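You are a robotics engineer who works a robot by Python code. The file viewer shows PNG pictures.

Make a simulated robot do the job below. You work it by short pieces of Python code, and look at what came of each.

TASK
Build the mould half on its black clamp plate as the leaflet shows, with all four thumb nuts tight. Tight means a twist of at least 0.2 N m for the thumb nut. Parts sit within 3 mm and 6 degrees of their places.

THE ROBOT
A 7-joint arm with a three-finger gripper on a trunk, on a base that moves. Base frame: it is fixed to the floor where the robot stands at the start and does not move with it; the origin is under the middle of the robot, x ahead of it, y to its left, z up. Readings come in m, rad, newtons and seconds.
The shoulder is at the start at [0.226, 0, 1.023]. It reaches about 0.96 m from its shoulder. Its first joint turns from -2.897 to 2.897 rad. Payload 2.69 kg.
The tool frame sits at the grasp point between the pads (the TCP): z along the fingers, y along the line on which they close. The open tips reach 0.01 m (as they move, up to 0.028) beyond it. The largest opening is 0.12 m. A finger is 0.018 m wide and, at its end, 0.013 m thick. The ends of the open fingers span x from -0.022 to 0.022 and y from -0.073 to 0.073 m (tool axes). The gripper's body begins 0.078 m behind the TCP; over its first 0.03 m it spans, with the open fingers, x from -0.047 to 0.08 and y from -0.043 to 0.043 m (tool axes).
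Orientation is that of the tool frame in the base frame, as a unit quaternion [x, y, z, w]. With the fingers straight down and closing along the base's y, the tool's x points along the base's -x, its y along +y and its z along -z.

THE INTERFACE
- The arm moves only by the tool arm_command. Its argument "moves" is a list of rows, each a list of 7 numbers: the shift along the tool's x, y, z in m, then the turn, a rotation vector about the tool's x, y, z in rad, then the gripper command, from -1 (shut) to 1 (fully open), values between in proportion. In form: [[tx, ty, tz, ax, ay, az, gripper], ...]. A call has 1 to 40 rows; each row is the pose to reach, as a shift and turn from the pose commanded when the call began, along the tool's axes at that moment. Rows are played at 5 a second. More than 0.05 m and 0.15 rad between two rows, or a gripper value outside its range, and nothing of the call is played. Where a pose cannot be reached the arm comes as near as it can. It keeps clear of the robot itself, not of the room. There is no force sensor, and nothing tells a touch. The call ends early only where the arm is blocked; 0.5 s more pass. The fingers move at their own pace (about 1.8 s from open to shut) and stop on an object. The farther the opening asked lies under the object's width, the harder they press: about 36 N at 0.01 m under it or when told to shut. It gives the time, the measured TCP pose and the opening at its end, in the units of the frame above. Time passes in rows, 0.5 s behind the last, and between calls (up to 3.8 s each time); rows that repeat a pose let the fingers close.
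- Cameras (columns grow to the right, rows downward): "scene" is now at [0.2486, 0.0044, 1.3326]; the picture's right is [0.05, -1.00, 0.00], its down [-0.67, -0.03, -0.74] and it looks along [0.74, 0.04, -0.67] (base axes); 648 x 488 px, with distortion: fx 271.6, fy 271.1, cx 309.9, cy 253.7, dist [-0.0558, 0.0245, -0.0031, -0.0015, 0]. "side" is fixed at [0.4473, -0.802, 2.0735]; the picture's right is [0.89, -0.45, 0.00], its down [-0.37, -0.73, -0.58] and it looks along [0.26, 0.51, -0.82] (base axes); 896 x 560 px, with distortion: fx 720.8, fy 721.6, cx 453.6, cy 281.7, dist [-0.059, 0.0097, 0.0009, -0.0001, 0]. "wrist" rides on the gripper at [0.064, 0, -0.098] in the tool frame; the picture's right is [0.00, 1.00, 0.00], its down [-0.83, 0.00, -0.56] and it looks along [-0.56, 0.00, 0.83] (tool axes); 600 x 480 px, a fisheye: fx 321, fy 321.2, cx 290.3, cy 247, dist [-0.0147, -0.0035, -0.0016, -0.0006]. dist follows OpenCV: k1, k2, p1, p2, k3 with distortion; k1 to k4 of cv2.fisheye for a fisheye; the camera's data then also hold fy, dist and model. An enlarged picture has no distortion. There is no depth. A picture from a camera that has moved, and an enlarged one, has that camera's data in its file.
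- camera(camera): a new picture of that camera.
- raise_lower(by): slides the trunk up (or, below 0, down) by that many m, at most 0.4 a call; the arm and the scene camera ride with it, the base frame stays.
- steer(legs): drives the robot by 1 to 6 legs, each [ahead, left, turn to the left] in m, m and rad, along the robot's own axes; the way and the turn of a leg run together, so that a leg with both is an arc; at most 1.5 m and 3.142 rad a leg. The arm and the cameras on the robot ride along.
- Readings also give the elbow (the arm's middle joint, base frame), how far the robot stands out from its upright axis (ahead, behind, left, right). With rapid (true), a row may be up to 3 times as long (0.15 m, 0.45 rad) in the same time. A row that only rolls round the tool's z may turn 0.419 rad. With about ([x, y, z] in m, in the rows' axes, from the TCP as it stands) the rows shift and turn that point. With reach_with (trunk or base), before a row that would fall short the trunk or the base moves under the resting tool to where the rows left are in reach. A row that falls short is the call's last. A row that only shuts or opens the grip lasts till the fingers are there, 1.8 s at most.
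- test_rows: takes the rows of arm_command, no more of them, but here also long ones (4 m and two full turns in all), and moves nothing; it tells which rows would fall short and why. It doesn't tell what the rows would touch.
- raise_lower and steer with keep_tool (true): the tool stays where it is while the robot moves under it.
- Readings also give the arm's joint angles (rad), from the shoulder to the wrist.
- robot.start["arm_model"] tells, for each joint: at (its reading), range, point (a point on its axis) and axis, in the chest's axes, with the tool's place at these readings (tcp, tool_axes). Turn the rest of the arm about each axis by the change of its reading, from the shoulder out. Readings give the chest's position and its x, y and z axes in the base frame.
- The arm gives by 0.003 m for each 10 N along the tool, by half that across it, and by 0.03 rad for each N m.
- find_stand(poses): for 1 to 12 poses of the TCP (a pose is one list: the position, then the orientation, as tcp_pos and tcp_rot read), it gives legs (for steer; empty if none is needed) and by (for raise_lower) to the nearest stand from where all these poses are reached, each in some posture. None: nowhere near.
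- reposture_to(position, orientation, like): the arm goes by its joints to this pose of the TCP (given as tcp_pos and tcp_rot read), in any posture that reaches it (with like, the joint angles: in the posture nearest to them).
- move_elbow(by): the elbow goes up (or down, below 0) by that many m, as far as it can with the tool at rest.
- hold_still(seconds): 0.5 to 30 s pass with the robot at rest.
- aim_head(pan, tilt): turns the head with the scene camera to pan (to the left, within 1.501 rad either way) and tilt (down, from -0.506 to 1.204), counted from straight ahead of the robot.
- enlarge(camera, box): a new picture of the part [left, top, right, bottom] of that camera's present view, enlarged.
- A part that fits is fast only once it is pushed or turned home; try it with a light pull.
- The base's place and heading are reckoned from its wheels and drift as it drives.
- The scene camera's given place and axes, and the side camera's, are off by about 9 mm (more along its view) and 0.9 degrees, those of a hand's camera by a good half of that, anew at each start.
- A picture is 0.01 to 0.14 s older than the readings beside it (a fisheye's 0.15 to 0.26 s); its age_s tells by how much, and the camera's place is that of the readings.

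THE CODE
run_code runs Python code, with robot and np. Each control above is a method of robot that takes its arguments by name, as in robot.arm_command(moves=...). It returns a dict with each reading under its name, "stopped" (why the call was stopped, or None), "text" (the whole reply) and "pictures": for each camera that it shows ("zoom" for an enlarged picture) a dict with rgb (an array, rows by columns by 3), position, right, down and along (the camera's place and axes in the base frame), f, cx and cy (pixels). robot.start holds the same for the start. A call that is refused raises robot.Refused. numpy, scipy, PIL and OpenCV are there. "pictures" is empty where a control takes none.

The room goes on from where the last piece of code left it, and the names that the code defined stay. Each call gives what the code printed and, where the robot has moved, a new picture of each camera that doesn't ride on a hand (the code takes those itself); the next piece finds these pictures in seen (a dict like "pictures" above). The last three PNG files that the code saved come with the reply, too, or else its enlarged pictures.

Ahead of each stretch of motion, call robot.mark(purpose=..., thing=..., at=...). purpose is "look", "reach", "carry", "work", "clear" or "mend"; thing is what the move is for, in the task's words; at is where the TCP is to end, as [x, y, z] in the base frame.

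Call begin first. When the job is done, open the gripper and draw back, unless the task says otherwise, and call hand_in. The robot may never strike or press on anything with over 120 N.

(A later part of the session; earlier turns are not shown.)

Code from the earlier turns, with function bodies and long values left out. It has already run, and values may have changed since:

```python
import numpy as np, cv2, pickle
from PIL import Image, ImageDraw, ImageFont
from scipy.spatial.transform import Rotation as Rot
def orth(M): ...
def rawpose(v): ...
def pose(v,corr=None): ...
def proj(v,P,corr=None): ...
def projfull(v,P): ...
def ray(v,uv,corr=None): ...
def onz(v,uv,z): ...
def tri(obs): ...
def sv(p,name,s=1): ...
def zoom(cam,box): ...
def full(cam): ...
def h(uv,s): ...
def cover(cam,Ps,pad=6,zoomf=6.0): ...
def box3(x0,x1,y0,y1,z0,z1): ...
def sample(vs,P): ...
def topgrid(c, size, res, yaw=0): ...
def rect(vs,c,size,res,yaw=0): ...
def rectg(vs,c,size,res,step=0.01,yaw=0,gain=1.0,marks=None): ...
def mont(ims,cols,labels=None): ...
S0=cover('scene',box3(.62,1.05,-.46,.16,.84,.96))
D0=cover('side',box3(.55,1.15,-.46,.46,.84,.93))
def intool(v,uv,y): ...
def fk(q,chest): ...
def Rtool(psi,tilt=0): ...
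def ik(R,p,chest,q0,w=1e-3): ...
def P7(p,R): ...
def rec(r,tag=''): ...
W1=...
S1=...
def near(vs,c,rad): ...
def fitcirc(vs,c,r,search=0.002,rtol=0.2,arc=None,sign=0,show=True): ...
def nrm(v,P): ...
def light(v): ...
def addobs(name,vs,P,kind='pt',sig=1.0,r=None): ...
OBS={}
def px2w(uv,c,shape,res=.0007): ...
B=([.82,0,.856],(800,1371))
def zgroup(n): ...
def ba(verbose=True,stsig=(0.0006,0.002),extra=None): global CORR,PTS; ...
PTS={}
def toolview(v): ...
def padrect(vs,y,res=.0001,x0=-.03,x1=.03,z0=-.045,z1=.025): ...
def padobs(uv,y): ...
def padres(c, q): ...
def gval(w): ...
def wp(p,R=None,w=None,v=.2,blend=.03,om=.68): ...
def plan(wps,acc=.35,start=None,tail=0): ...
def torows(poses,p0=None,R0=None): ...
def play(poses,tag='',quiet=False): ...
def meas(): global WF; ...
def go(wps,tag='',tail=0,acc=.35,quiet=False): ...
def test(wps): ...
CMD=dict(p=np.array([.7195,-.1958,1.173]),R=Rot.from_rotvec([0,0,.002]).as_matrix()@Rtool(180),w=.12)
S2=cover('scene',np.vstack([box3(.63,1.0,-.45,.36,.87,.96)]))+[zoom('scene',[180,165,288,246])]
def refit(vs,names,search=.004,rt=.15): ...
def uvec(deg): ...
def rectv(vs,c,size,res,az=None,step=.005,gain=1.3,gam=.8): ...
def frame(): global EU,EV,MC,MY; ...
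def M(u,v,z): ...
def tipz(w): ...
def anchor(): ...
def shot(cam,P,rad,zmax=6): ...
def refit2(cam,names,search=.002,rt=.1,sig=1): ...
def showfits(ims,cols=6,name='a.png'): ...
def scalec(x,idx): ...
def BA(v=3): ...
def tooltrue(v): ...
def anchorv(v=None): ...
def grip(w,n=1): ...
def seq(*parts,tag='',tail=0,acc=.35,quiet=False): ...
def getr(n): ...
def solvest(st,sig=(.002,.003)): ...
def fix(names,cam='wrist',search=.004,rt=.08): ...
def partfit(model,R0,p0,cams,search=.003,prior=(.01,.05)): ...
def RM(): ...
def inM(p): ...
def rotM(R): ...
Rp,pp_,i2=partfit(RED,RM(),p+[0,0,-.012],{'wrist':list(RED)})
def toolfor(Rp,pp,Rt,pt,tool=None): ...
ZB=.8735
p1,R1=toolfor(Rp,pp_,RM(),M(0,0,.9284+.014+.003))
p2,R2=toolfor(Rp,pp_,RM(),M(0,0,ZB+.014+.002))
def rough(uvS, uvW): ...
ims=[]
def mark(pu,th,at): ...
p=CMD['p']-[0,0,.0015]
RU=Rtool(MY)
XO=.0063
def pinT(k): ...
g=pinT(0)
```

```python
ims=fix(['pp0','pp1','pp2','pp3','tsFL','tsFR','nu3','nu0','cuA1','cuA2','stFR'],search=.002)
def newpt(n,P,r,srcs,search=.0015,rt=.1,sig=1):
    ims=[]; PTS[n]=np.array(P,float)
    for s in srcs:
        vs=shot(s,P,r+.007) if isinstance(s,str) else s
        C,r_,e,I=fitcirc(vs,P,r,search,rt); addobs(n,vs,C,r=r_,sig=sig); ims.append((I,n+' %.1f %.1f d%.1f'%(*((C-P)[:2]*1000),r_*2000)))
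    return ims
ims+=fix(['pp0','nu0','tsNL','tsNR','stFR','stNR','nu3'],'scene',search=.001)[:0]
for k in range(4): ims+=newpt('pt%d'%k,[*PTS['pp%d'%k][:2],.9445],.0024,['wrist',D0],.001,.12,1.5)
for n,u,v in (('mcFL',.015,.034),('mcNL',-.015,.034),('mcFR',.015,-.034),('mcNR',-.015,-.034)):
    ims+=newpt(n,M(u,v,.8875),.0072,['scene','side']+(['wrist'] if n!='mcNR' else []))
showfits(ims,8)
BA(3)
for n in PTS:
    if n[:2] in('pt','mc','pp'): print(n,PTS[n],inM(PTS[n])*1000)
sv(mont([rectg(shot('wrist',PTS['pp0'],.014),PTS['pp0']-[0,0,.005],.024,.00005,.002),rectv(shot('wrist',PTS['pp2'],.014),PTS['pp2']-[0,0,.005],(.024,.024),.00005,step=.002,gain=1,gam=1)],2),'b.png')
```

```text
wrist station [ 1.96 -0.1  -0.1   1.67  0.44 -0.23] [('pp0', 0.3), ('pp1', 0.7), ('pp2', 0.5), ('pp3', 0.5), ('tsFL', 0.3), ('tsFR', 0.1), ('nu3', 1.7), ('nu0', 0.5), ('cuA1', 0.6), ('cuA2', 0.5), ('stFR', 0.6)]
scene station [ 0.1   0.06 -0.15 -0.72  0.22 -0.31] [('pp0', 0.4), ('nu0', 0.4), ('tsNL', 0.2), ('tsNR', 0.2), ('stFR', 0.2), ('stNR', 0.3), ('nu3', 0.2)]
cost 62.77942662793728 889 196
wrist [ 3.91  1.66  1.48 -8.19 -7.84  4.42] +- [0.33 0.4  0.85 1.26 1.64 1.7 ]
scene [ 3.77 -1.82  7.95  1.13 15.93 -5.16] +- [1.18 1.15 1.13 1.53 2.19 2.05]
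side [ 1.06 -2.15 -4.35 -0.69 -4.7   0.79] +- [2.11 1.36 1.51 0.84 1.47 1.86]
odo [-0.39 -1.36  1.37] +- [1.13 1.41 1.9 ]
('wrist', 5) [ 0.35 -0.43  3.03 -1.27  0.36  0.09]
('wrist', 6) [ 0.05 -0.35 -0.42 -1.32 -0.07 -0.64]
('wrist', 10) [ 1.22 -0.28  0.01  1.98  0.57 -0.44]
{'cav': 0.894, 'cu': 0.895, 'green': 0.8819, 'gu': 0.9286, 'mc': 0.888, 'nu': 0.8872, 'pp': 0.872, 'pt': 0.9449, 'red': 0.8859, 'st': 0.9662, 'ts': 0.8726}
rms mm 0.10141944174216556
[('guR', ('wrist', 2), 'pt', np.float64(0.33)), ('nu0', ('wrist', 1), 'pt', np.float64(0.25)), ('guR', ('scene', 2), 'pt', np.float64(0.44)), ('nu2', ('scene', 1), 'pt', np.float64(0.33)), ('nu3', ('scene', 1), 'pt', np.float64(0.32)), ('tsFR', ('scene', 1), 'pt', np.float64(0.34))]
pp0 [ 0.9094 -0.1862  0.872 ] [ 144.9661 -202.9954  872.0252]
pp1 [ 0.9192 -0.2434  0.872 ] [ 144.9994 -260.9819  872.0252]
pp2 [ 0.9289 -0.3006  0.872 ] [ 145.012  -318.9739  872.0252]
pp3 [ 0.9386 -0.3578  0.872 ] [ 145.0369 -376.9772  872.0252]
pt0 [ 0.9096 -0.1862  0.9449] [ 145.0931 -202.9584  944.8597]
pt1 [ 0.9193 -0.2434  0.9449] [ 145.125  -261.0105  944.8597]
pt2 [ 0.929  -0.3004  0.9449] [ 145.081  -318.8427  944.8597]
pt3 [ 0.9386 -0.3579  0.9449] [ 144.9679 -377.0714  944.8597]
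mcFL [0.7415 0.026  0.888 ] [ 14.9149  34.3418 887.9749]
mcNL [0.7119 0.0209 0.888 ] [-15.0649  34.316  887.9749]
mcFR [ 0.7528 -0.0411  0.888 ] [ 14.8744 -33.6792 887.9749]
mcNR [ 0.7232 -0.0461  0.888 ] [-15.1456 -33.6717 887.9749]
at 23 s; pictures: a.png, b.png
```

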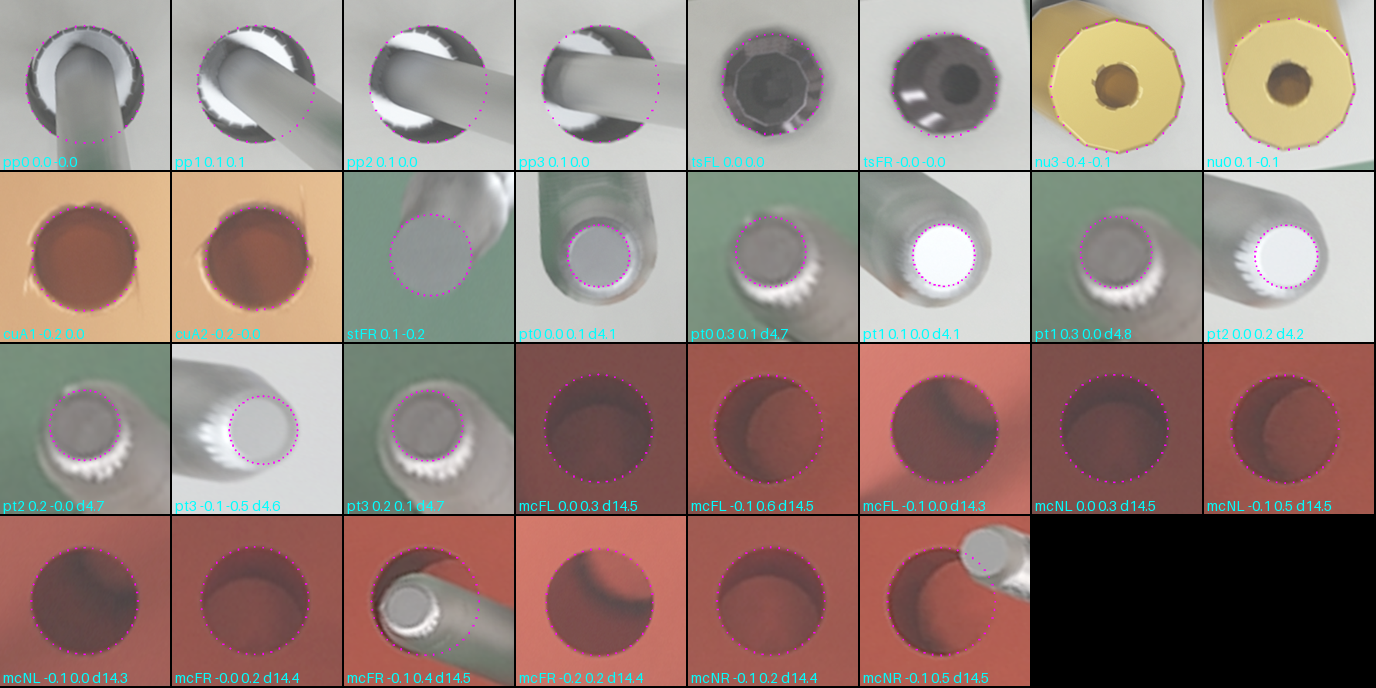

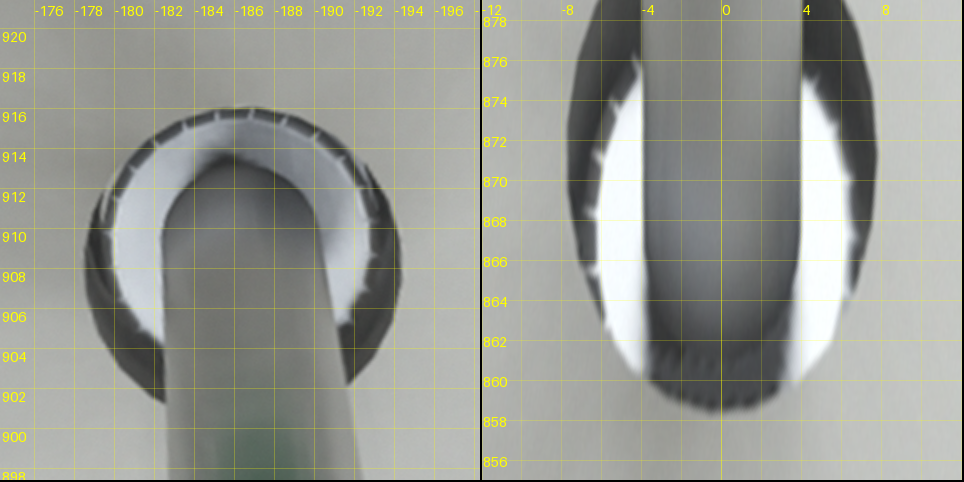

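```python
p,R=tooltrue(WF); print((p-CMD['p'])*1000,Rot.from_matrix(R@CMD['R'].T).as_rotvec()*1000)
anchorv(); RU=Rtool(MY); ZB=.874
def pinT(k): 
    P=PTS['pp%d'%k]; return np.array([P[0],P[1],.9225+tipz(.008)])-XO*EU
g=pinT(0)
r=seq([wp(g+[0,0,.02],RU,v=.06,blend=.01),wp(g,v=.06)],('g',0.,2),tag='grip pin0',tail=1)
z=zoom('wrist',[225,130,345,250]); sv(z,'a.png',1.6); sv(mont([rectv(shot('scene',[*PTS['pp0'][:2],.92],.05),[*PTS['pp0'][:2],.915],(.06,.12),.00015),rectv(shot('side',[*PTS['pp0'][:2],.92],.05),[*PTS['pp0'][:2],.915],(.06,.12),.00015)],2),'b.png')
```

```text
[-0.5327  0.344  -0.0331] [ 1.6662 -0.1034 -1.5189]
grip pin0 rows 7 t 25.2 w 0.0084 q [-0.503, 1.951, 1.501, 1.642, 1.185, 1.602, -1.323] 
  cmd [ 0.9032 -0.1873  0.949 ] meas-cmd mm [-0.46  0.12  1.68] mrad [-5.1 -0.7 -0.6] tcp-cmd [1.7 0.6 1.4] trunk 1.0237
at 25 s; pictures: scene, side, a.png, b.png
```

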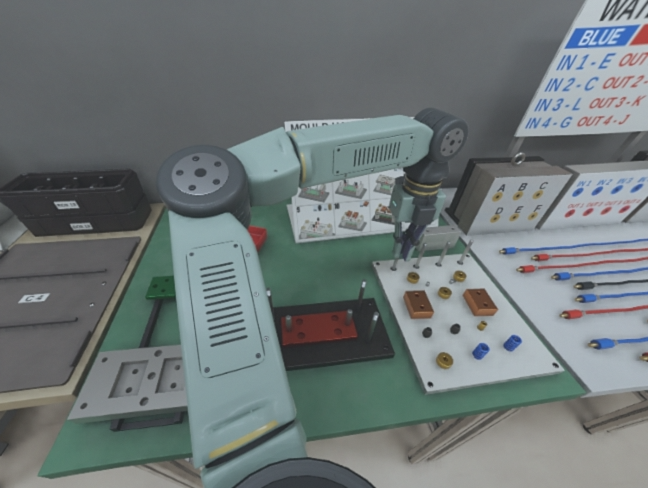

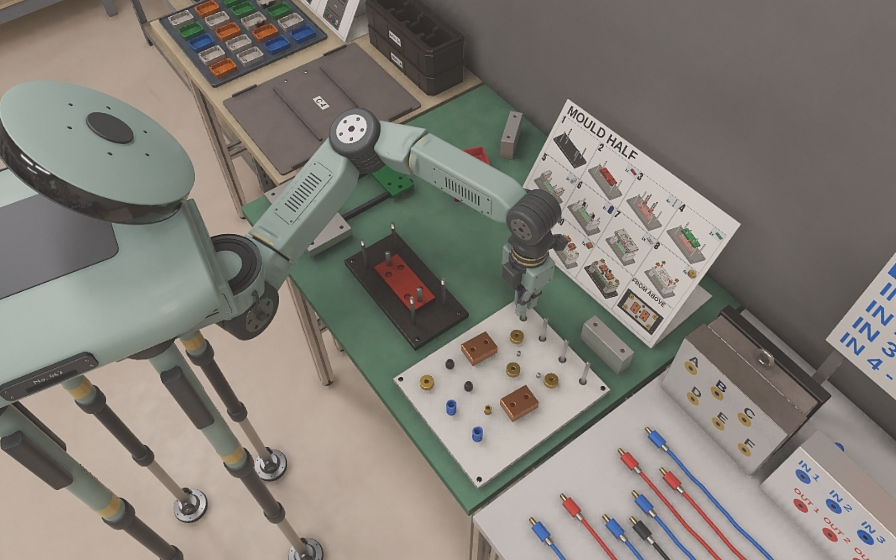

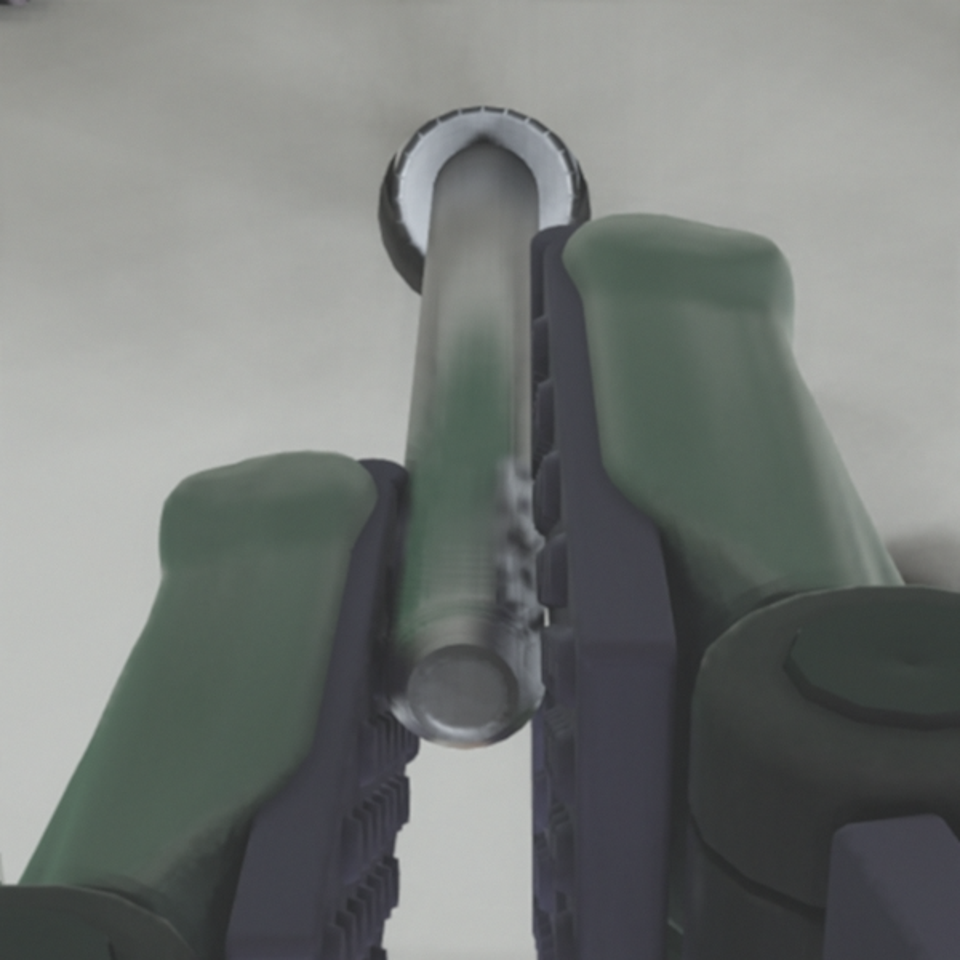

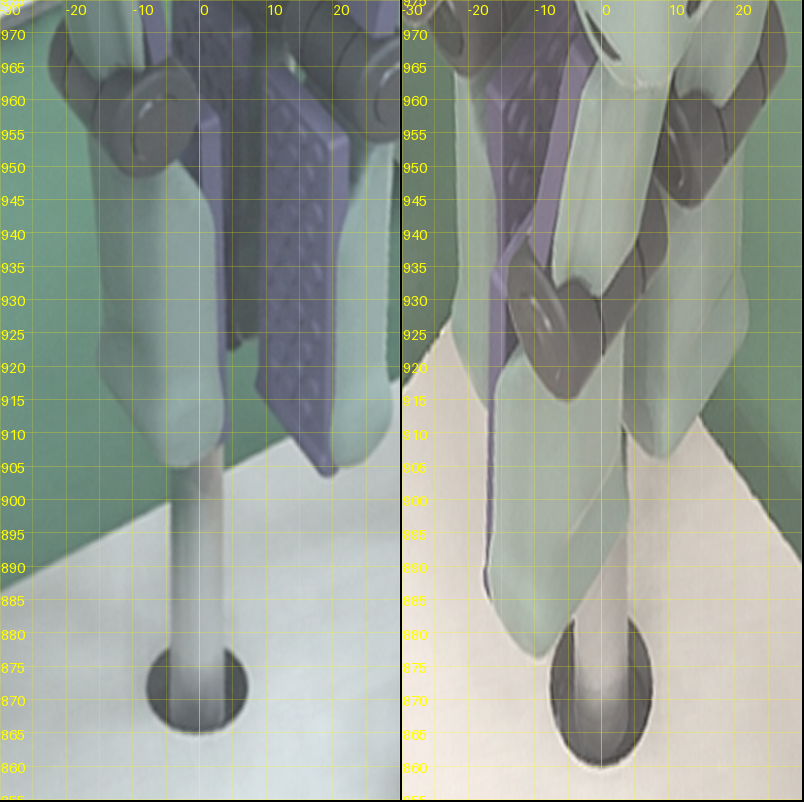

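```python
def carrypin(n,tag):
    g=CMD['p'].copy(); T=PTS[n].copy(); T[2]=.9825; T=T-XO*EU
    mark('carry','ejector pin',T-[0,0,.0125])
    return go([wp(g+[0,0,.015],v=.05,blend=.003),wp(g+[0,0,.115],blend=.07),wp(T+[0,0,.085],blend=.04),wp(T,v=.1)],tag,tail=3)
r=carrypin('mcFL','pin0 hover')
sv(WF,'a.png',1.5); z=shot('wrist',PTS['mcFL']+[0,0,.008],.016); sv(z,'b.png',1.5)
sv(mont([rectv(shot(c,PTS['mcFL']+[0,0,.03],.05),PTS['mcFL']+[0,0,.035],(.05,.11),.00013) for c in('scene','side')],2),'c.png')
```

```text
pin0 hover rows 20 t 29.3 w 0.0084 q [-1.285, 1.827, 1.072, 2.26, 1.049, 1.766, -1.257] 
  cmd [0.7353 0.0249 0.9825] meas-cmd mm [-0.38 -2.06  0.34] mrad [-0.2 -2.7  1.8] tcp-cmd [0.9 0.2 1.4] trunk 1.0237
at 29 s; pictures: scene, side, a.png, b.png, c.png
```

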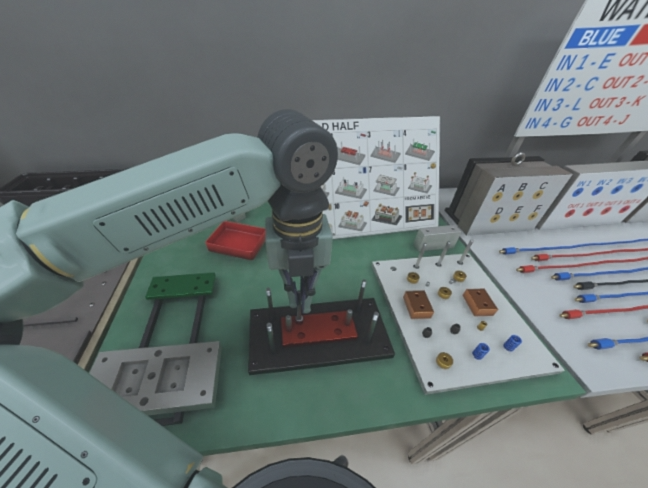

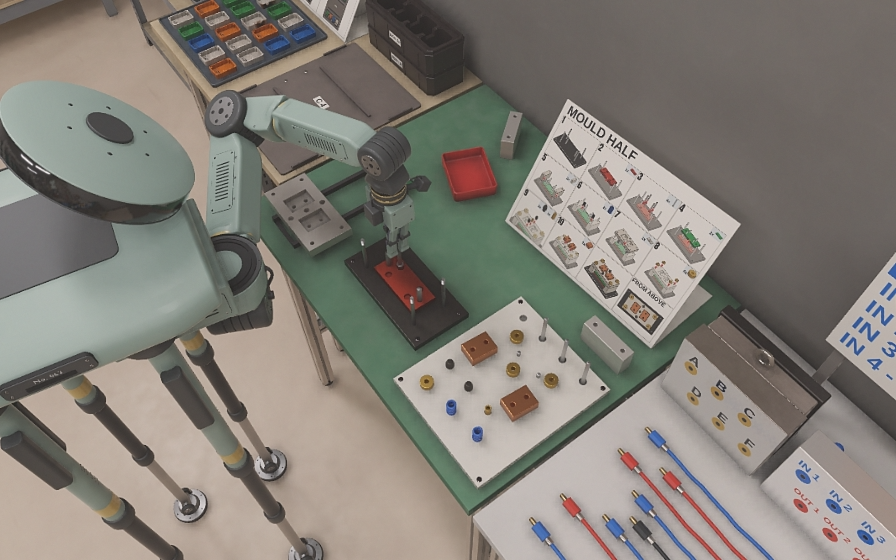

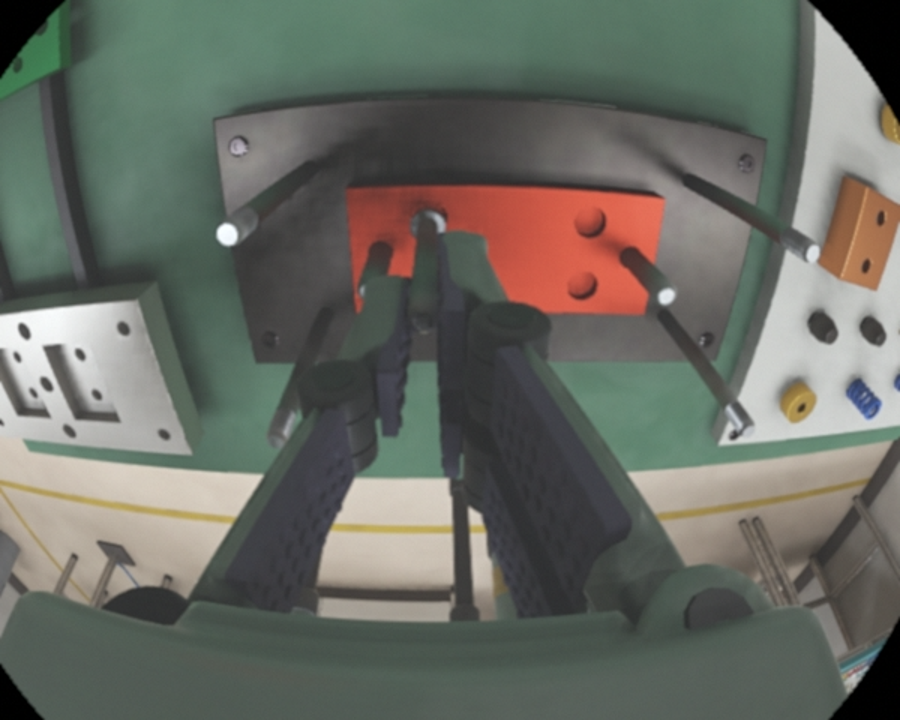

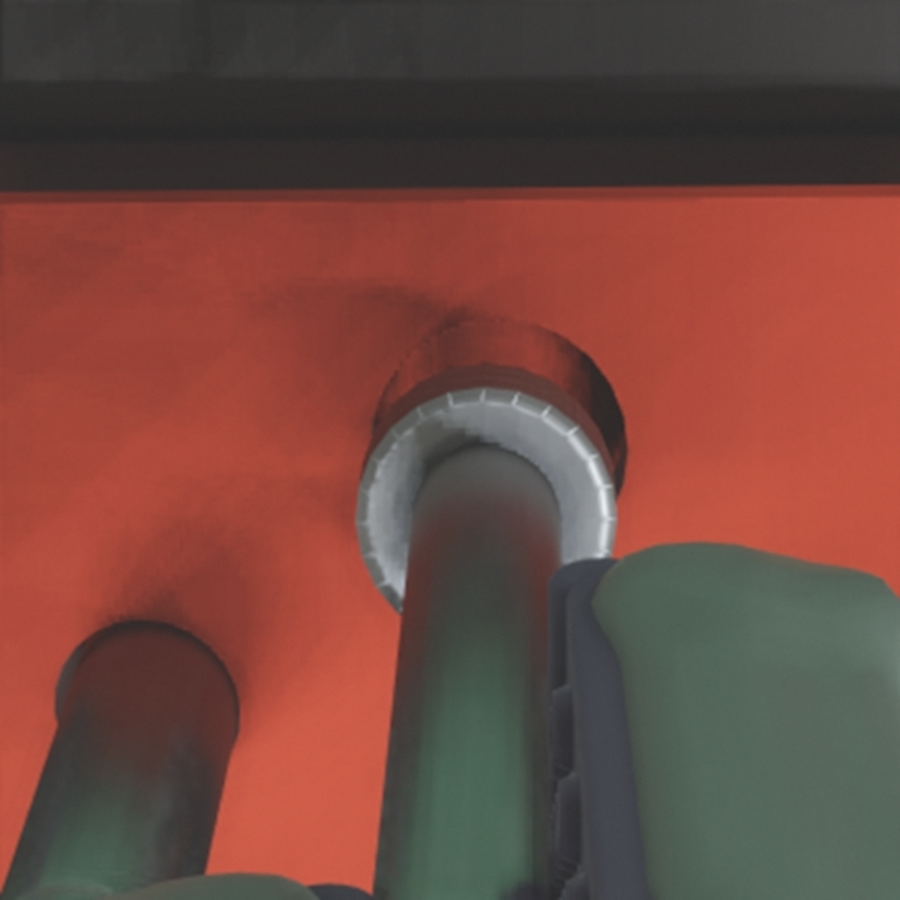

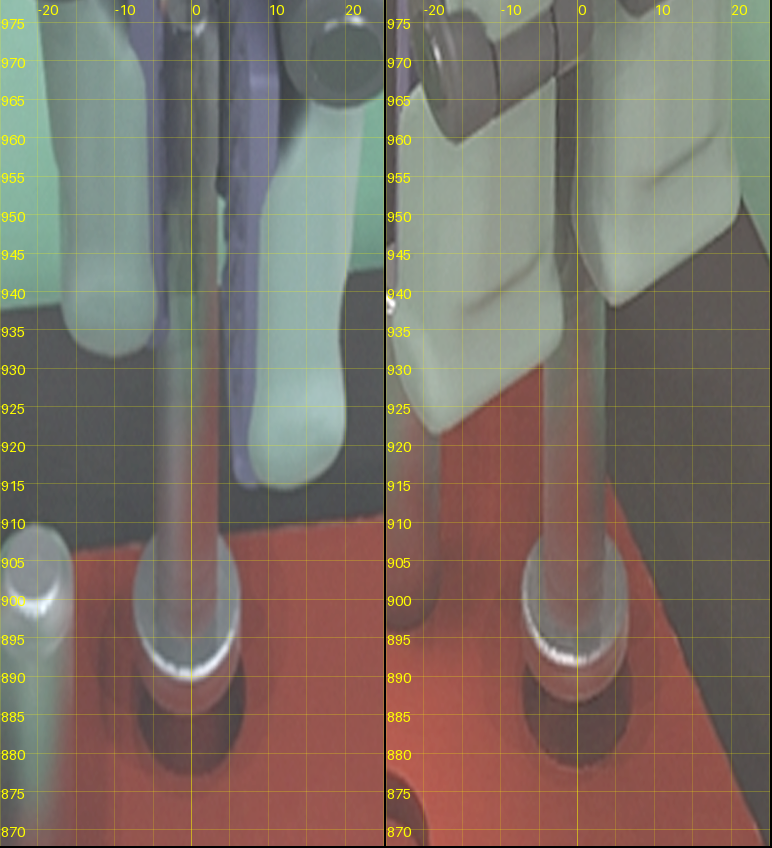

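```python
ims=fix(['mcFR','mcNR','stFL','stFR','stNR','csFR','cuA1'],search=.003)
ims+=fix(['mcFR','mcNR','mcNL','stFR','stNR','stNL','stFL'],'scene',search=.001)[:0]
p,R=tooltrue(WF); print('tool',inM(p)*1000,(p-CMD['p'])*1000,Rot.from_matrix(R@CMD['R'].T).as_rotvec()*1000)
def headfit(P0,cams=('wrist','scene','side')):
    rays=[];ims=[]
    for c in cams:
        v=shot(c,P0,.012); d=pose(v)[1]-P0; az=np.degrees(np.arctan2(d[1],d[0]))
        C,r_,e,I=fitcirc(v,P0,.0066,.002,.04,arc=(az-105,az+105)); rays.append((v,proj(v,C))); ims.append((I,c+' %.1f %.1f d%.1f'%(*((C-P0)[:2]*1000),r_*2000)))
        print(c,inM(C)*1000)
    return rays,ims
P0=p+XO*EU-[0,0,.0828]
rays,i2=headfit(P0); H,e=tri(rays); print('head',inM(H)*1000,np.array(e)*1000,'target',inM(PTS['mcFL'])*1000,'in tool',R.T@(H-p)*1000)
sv(mont([i[0].resize((170,170)) for i in ims]+[i[0].resize((170,170)) for i in i2],7,[i[1] for i in ims+i2]),'a.png'); sv(mont([i[0].resize((440,440)) for i in i2],3),'b.png')
```

```text
wrist station [ 0.16  2.43 -0.74 -0.65  0.64 -2.69] [('mcFR', 0.0), ('mcNR', 0.1), ('stFL', 0.2), ('stFR', 0.3), ('stNR', 0.1), ('csFR', 0.1), ('cuA1', 0.3)]
scene station [-0.08 -0.06 -0.   -0.31  0.05 -0.14] [('mcFR', 0.1), ('mcNR', 0.0), ('mcNL', 0.1), ('stFR', 0.2), ('stNR', 0.2), ('stNL', 0.1), ('stFL', 0.2)]
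tool [  8.4034  34.865  982.142 ] [-0.2962  0.4804 -0.358 ] [-0.8861 -2.0091 -0.8542]
wrist [ 14.6018  34.9674 899.342 ]
scene [ 15.4564  34.7589 899.342 ]
side [ 15.0337  35.3798 899.342 ]
head [ 14.825   34.8745 900.1588] [0.0797 0.0936 0.0832] target [ 14.9149  34.3418 887.9749] in tool [ 6.2713 -0.1141 81.9947]
at 29 s; pictures: a.png, b.png
```

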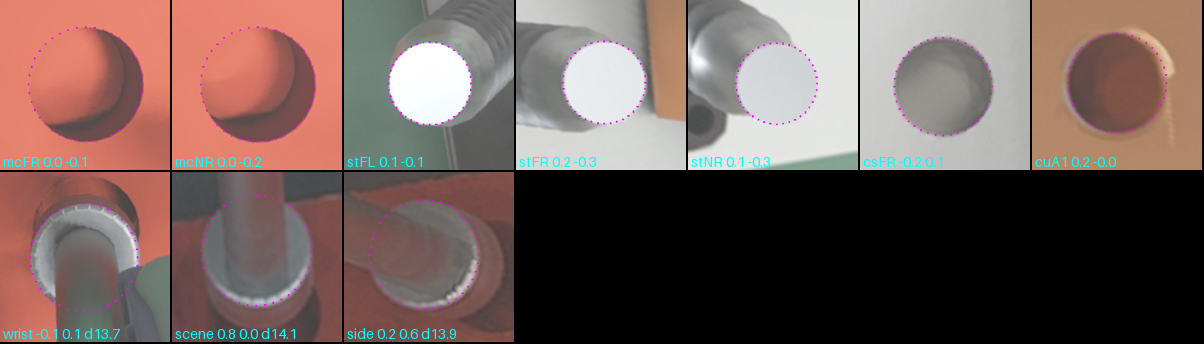

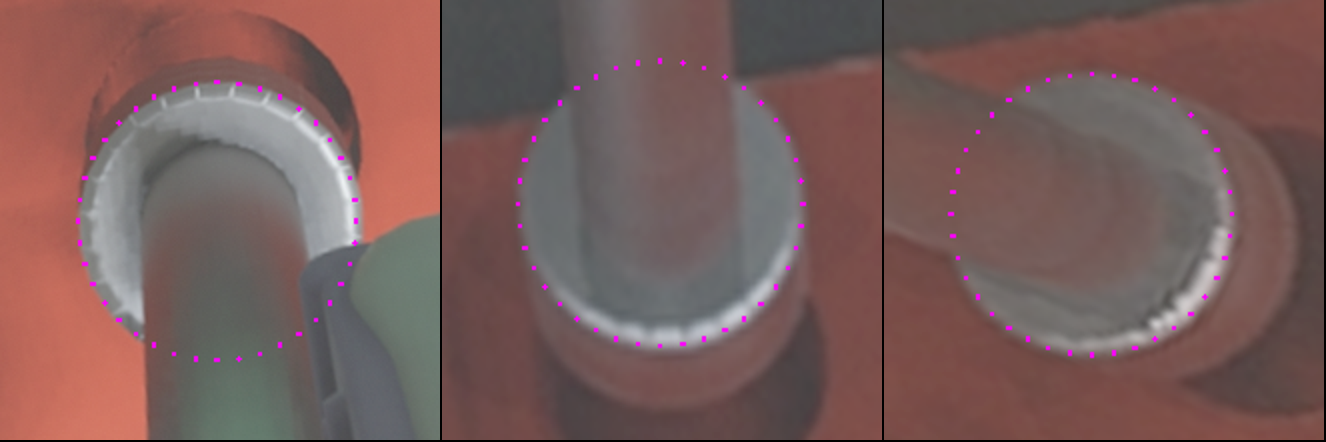

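```python
def pindown(n,H,tag):
    d=PTS[n]-H; d[2]=0; p0=CMD['p'].copy(); dz=H[2]-(PTS[n][2]-.0003)
    return go([wp(p0+d-[0,0,.004],v=.02,blend=.001),wp(p0+d-[0,0,dz],v=.015)],tag,tail=3)
anchorv()
r=pindown('mcFL',H,'pin0 down')
n='mcFL'
sv(mont([shot('wrist',PTS[n],.012)['rgb'],rectv(shot('scene',PTS[n],.02),PTS[n]+[0,0,.005],(.03,.036),.00006,step=.002),rectv(shot('side',PTS[n],.02),PTS[n]+[0,0,.005],(.03,.036),.00006,step=.002)],3),'a.png')
```

```text
pin0 down rows 8 t 31.0 w 0.0084 q [-1.286, 1.813, 1.098, 2.281, 1.073, 1.749, -1.262] 
  cmd [0.7351 0.0249 0.9697] meas-cmd mm [-0.91  0.26  2.01] mrad [-0.1 -0.2  1.8] tcp-cmd [ 1.  -1.2  1.1] trunk 1.0237
at 31 s; pictures: scene, side, a.png
```

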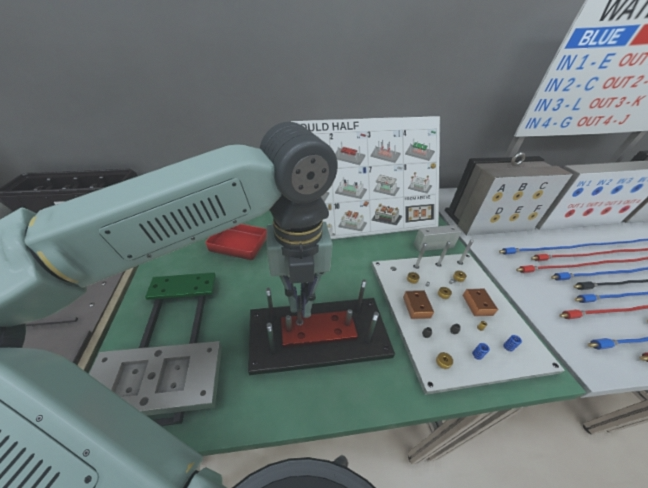

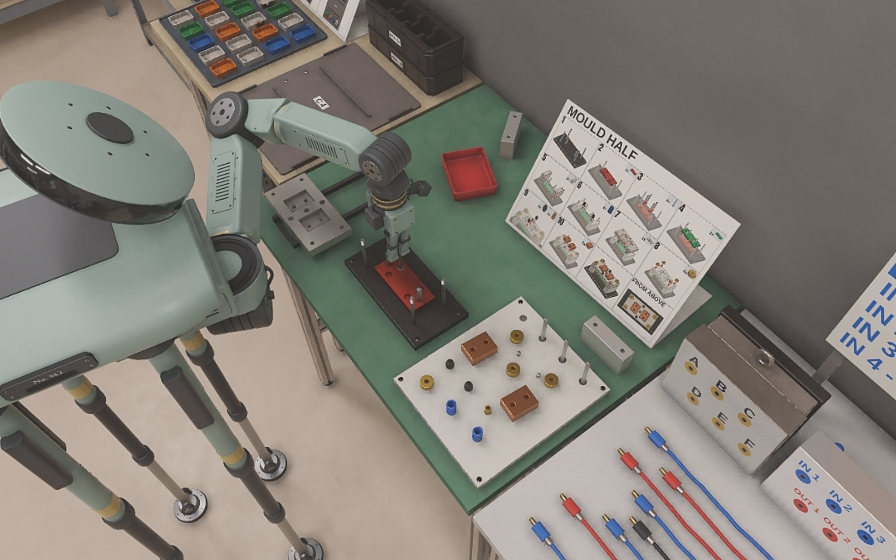

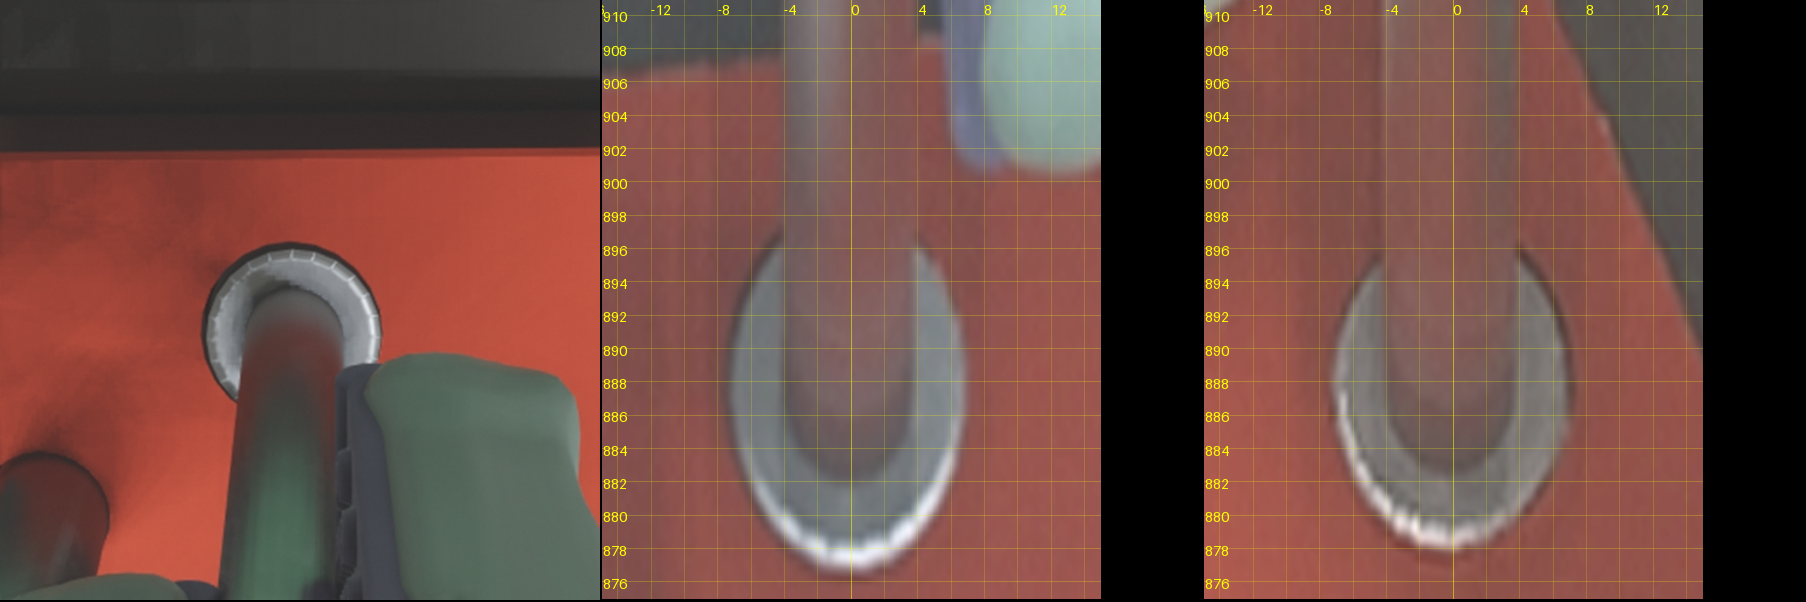

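```python
def nextpin(k):
    p=CMD['p'].copy(); mark('clear','ejector pin',p+[0,0,.04])
    seq(('g',.022,1),tag='release',quiet=True)
    g=pinT(k); mark('reach','ejector pin',g)
    return go([wp(p+[0,0,.03],v=.1,blend=.003),wp(p+[0,0,.06],w=.022,blend=.025),wp(g+[0,0,.08],RU,.028,blend=.04),wp(g+[0,0,.03],blend=.003),wp(g,v=.08)],'at pin%d'%k,tail=3)
def pincheck(k,names):
    ims=fix(names,search=.003); p,R=tooltrue(WF)
    v=shot('wrist',PTS['pt%d'%k],.008); C,r_,e,I=fitcirc(v,PTS['pt%d'%k],.0021,.001,.1)
    print('tool-cmd',(p-CMD['p'])*1000,Rot.from_matrix(R@CMD['R'].T).as_rotvec()*1000,'pin in tool',R.T@(C-p)*1000)
    showfits(ims+[(I,'top')],8,'b.png')
r=nextpin(1); sv(WF,'a.png',1.5)
pincheck(1,['pp0','pp2','pp3','tsFL','tsFR','pt2','nu1'])
sv(shot('scene',M(0,0,.92),.08),'c.png',1.2)
```

```text
at pin1 rows 19 t 35.7 w 0.0275 q [-0.33, 1.906, 1.504, 1.508, 1.241, 1.653, -1.365] 
  cmd [ 0.913  -0.2445  0.949 ] meas-cmd mm [1.42 0.13 0.26] mrad [-1.7 -2.  -0.9] tcp-cmd [ 1.1 -0.9  1.4] trunk 1.0235
wrist station [-0.81  0.71 -0.17 -1.26 -0.51 -0.21] [('pp0', 0.8), ('pp2', 0.3), ('pp3', 0.4), ('tsFL', 1.1), ('tsFR', 0.5), ('pt2', 0.6), ('nu1', 5.9)]
tool-cmd [0.6579 0.7279 0.067 ] [-2.964  -2.489  -1.0729] pin in tool [5.646  0.3959 4.2497]
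at 36 s; pictures: scene, side, a.png, b.png, c.png
```

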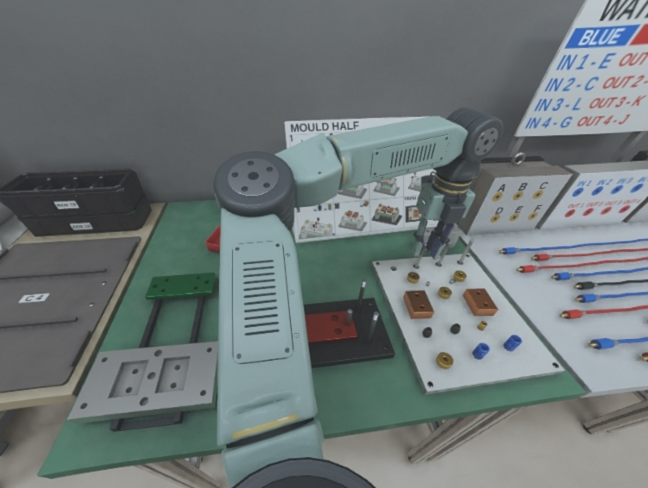

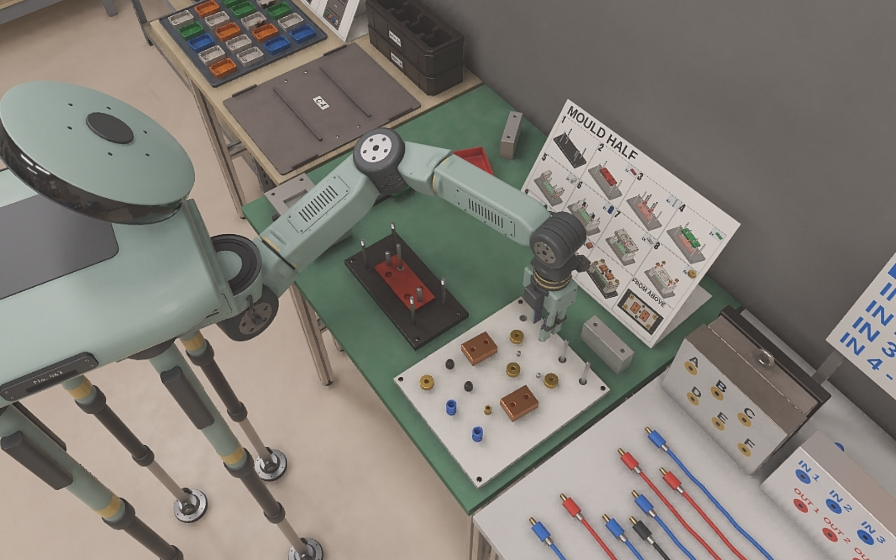

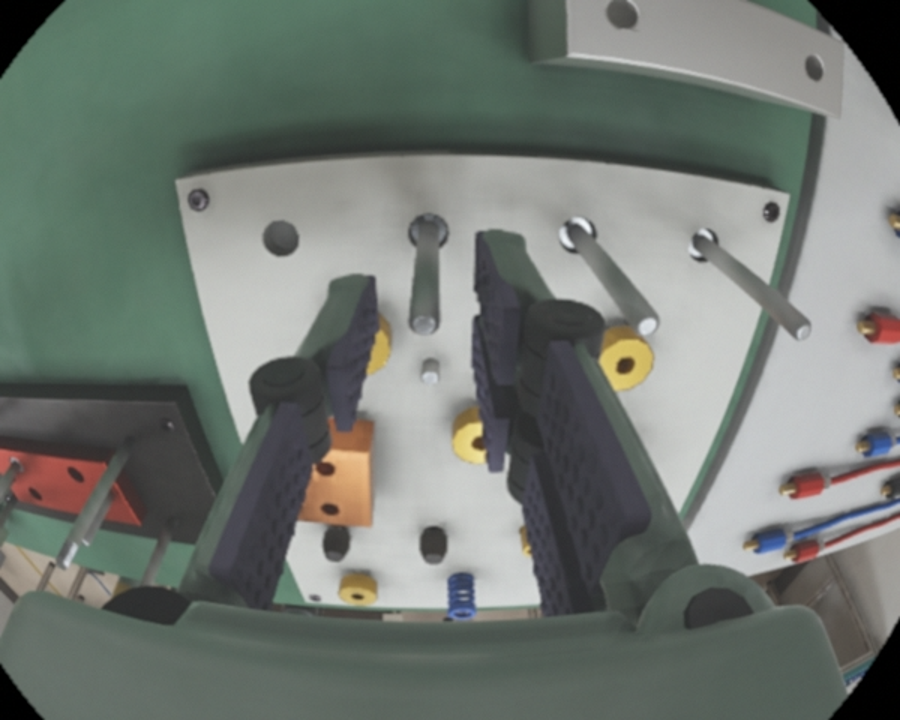

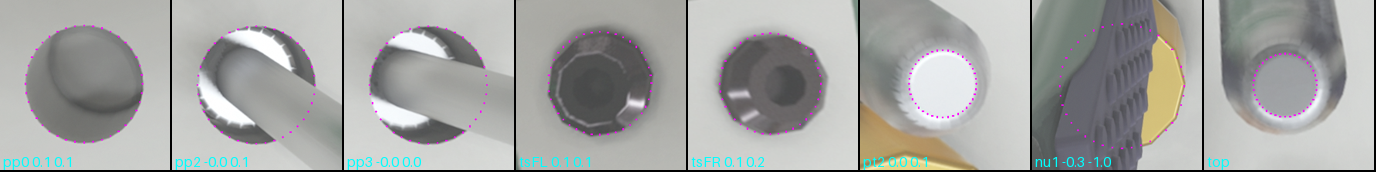

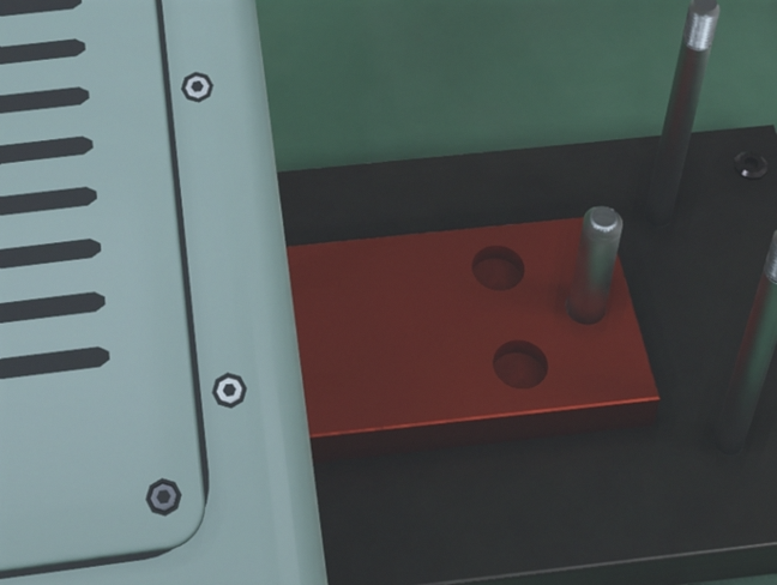

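```python
OBS.pop(('nu1',WF['st'],'pt'),None)
def pingrip(k):
    anchorv(); g=pinT(k)
    r=play([(g,RU,0.),(g,RU,0.),(g,RU,0.)],'grip pin%d'%k,quiet=True); print('width',r['width'])
    assert .0072<r['width']<.0095
def pinmeas(n,wn,sn,cams=('wrist','scene','side')):
    ims=fix(wn,search=.004)
    if 'scene' in cams: fix(sn,'scene',search=.001)
    p,R=tooltrue(WF); print('tool-cmd',(p-CMD['p'])*1000,Rot.from_matrix(R@CMD['R'].T).as_rotvec()*1000)
    rays,i2=headfit(p+XO*EU-[0,0,.0820],cams); H,e=tri(rays); print('head-target',(inM(H)-inM(PTS[n]))*1000,np.array(e)*1000,'in tool',R.T@(H-p)*1000)
    showfits(ims+i2,10,'b.png'); return H
pingrip(1); r=carrypin('mcNL','pin1 hover'); sv(WF,'a.png',1.5)
H=pinmeas('mcNL',['mcFR','mcNR','stFL','stFR','stNR','csFR'],['mcFR','mcNR','stFR','stNR','stNL','stFL'])
```

```text
width 0.0079
pin1 hover rows 22 t 40.9 w 0.0079 q [-1.333, 1.864, 1.03, 2.335, 0.979, 1.733, -1.302] 
  cmd [0.7057 0.0199 0.9825] meas-cmd mm [-1.71 -1.28  1.27] mrad [4.6 5.  7.3] tcp-cmd [ 0.4 -1.8  1.6] trunk 1.0235
wrist station [ 0.94 -0.34 -0.1  -0.46 -0.79 -0.15] [('mcFR', 0.2), ('mcNR', 0.3), ('stFL', 0.1), ('stFR', 0.1), ('stNR', 0.1), ('csFR', 0.1)]
scene station [-0.04 -0.14 -0.12 -0.34  0.04 -0.18] [('mcFR', 0.1), ('mcNR', 0.0), ('stFR', 0.2), ('stNR', 0.2), ('stNL', 0.1), ('stFL', 0.1)]
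tool-cmd [-0.6977 -1.66    1.1223] [4.167  4.1923 7.1806]
wrist [-16.1579  33.7888 901.6223]
scene [-15.6137  33.5898 901.6223]
side [-15.8869  34.0521 901.6223]
head-target [-0.9441 -0.6173 14.2099] [0.0791 0.087  0.0643] in tool [ 6.6064 -0.4643 81.4186]
at 41 s; pictures: scene, side, a.png, b.png
```

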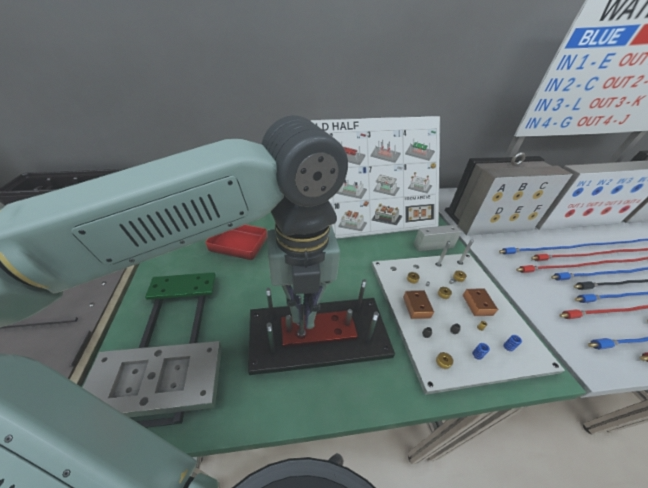

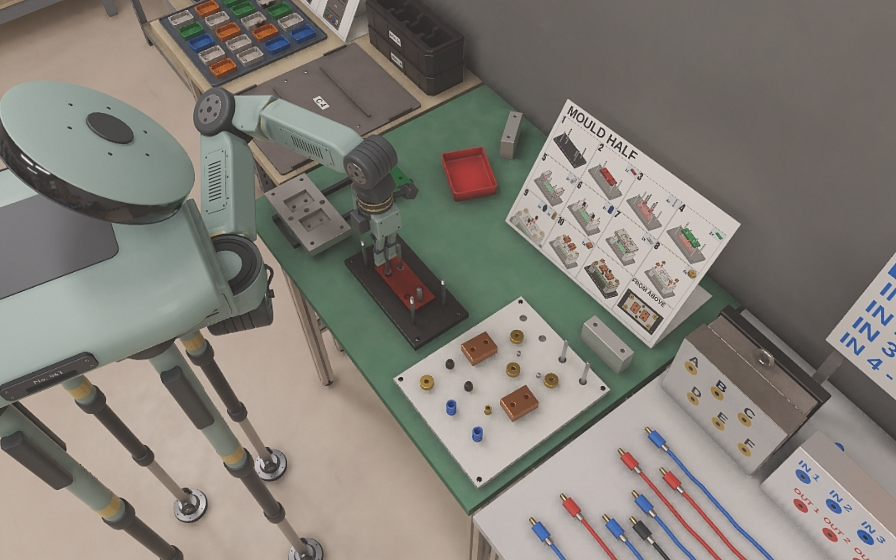

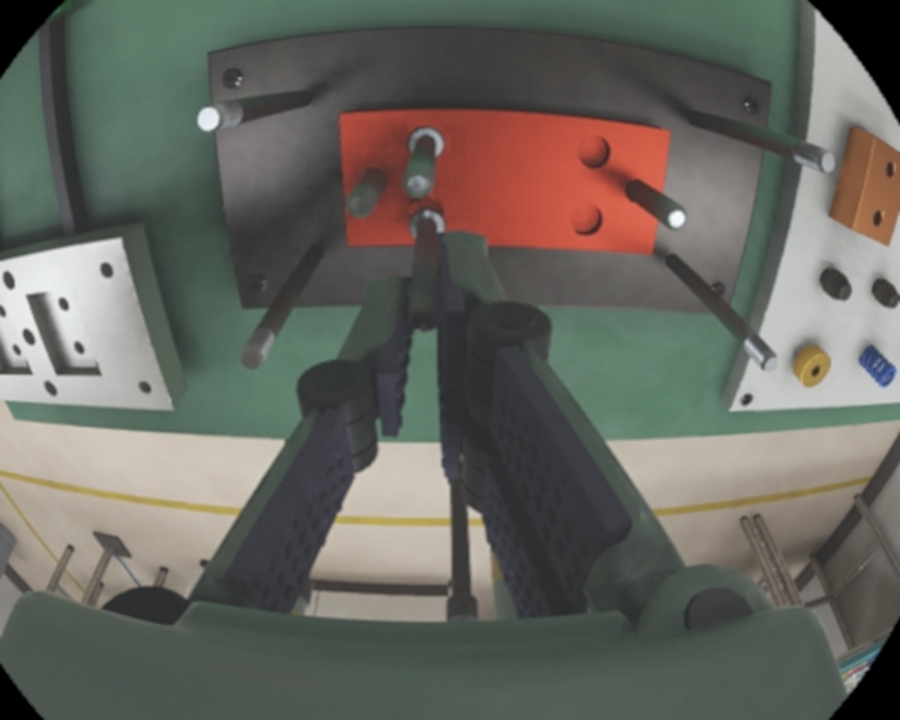

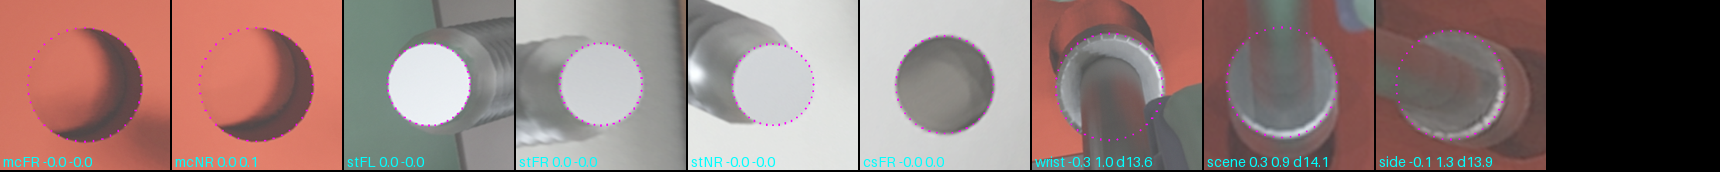

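```python
def seatview(n):
    sv(mont([Image.fromarray(shot('wrist',PTS[n],.012)['rgb']).resize((400,400)),rectv(shot('scene',PTS[n],.02),PTS[n]+[0,0,.003],(.03,.036),.00009,step=.004),rectv(shot('side',PTS[n],.02),PTS[n]+[0,0,.003],(.03,.036),.00009,step=.004)],3),'a.png')
anchorv(); r=pindown('mcNL',H,'pin1 down'); seatview('mcNL')
```

```text
pin1 down rows 8 t 42.6 w 0.0079 q [-1.337, 1.848, 1.065, 2.358, 1.012, 1.712, -1.304] 
  cmd [0.7058 0.019  0.9691] meas-cmd mm [-0.63 -1.07  0.8 ] mrad [ 1.3 -1.4 -0.5] tcp-cmd [ 1.1 -1.7  0.3] trunk 1.0235
at 43 s; pictures: scene, side, a.png
```

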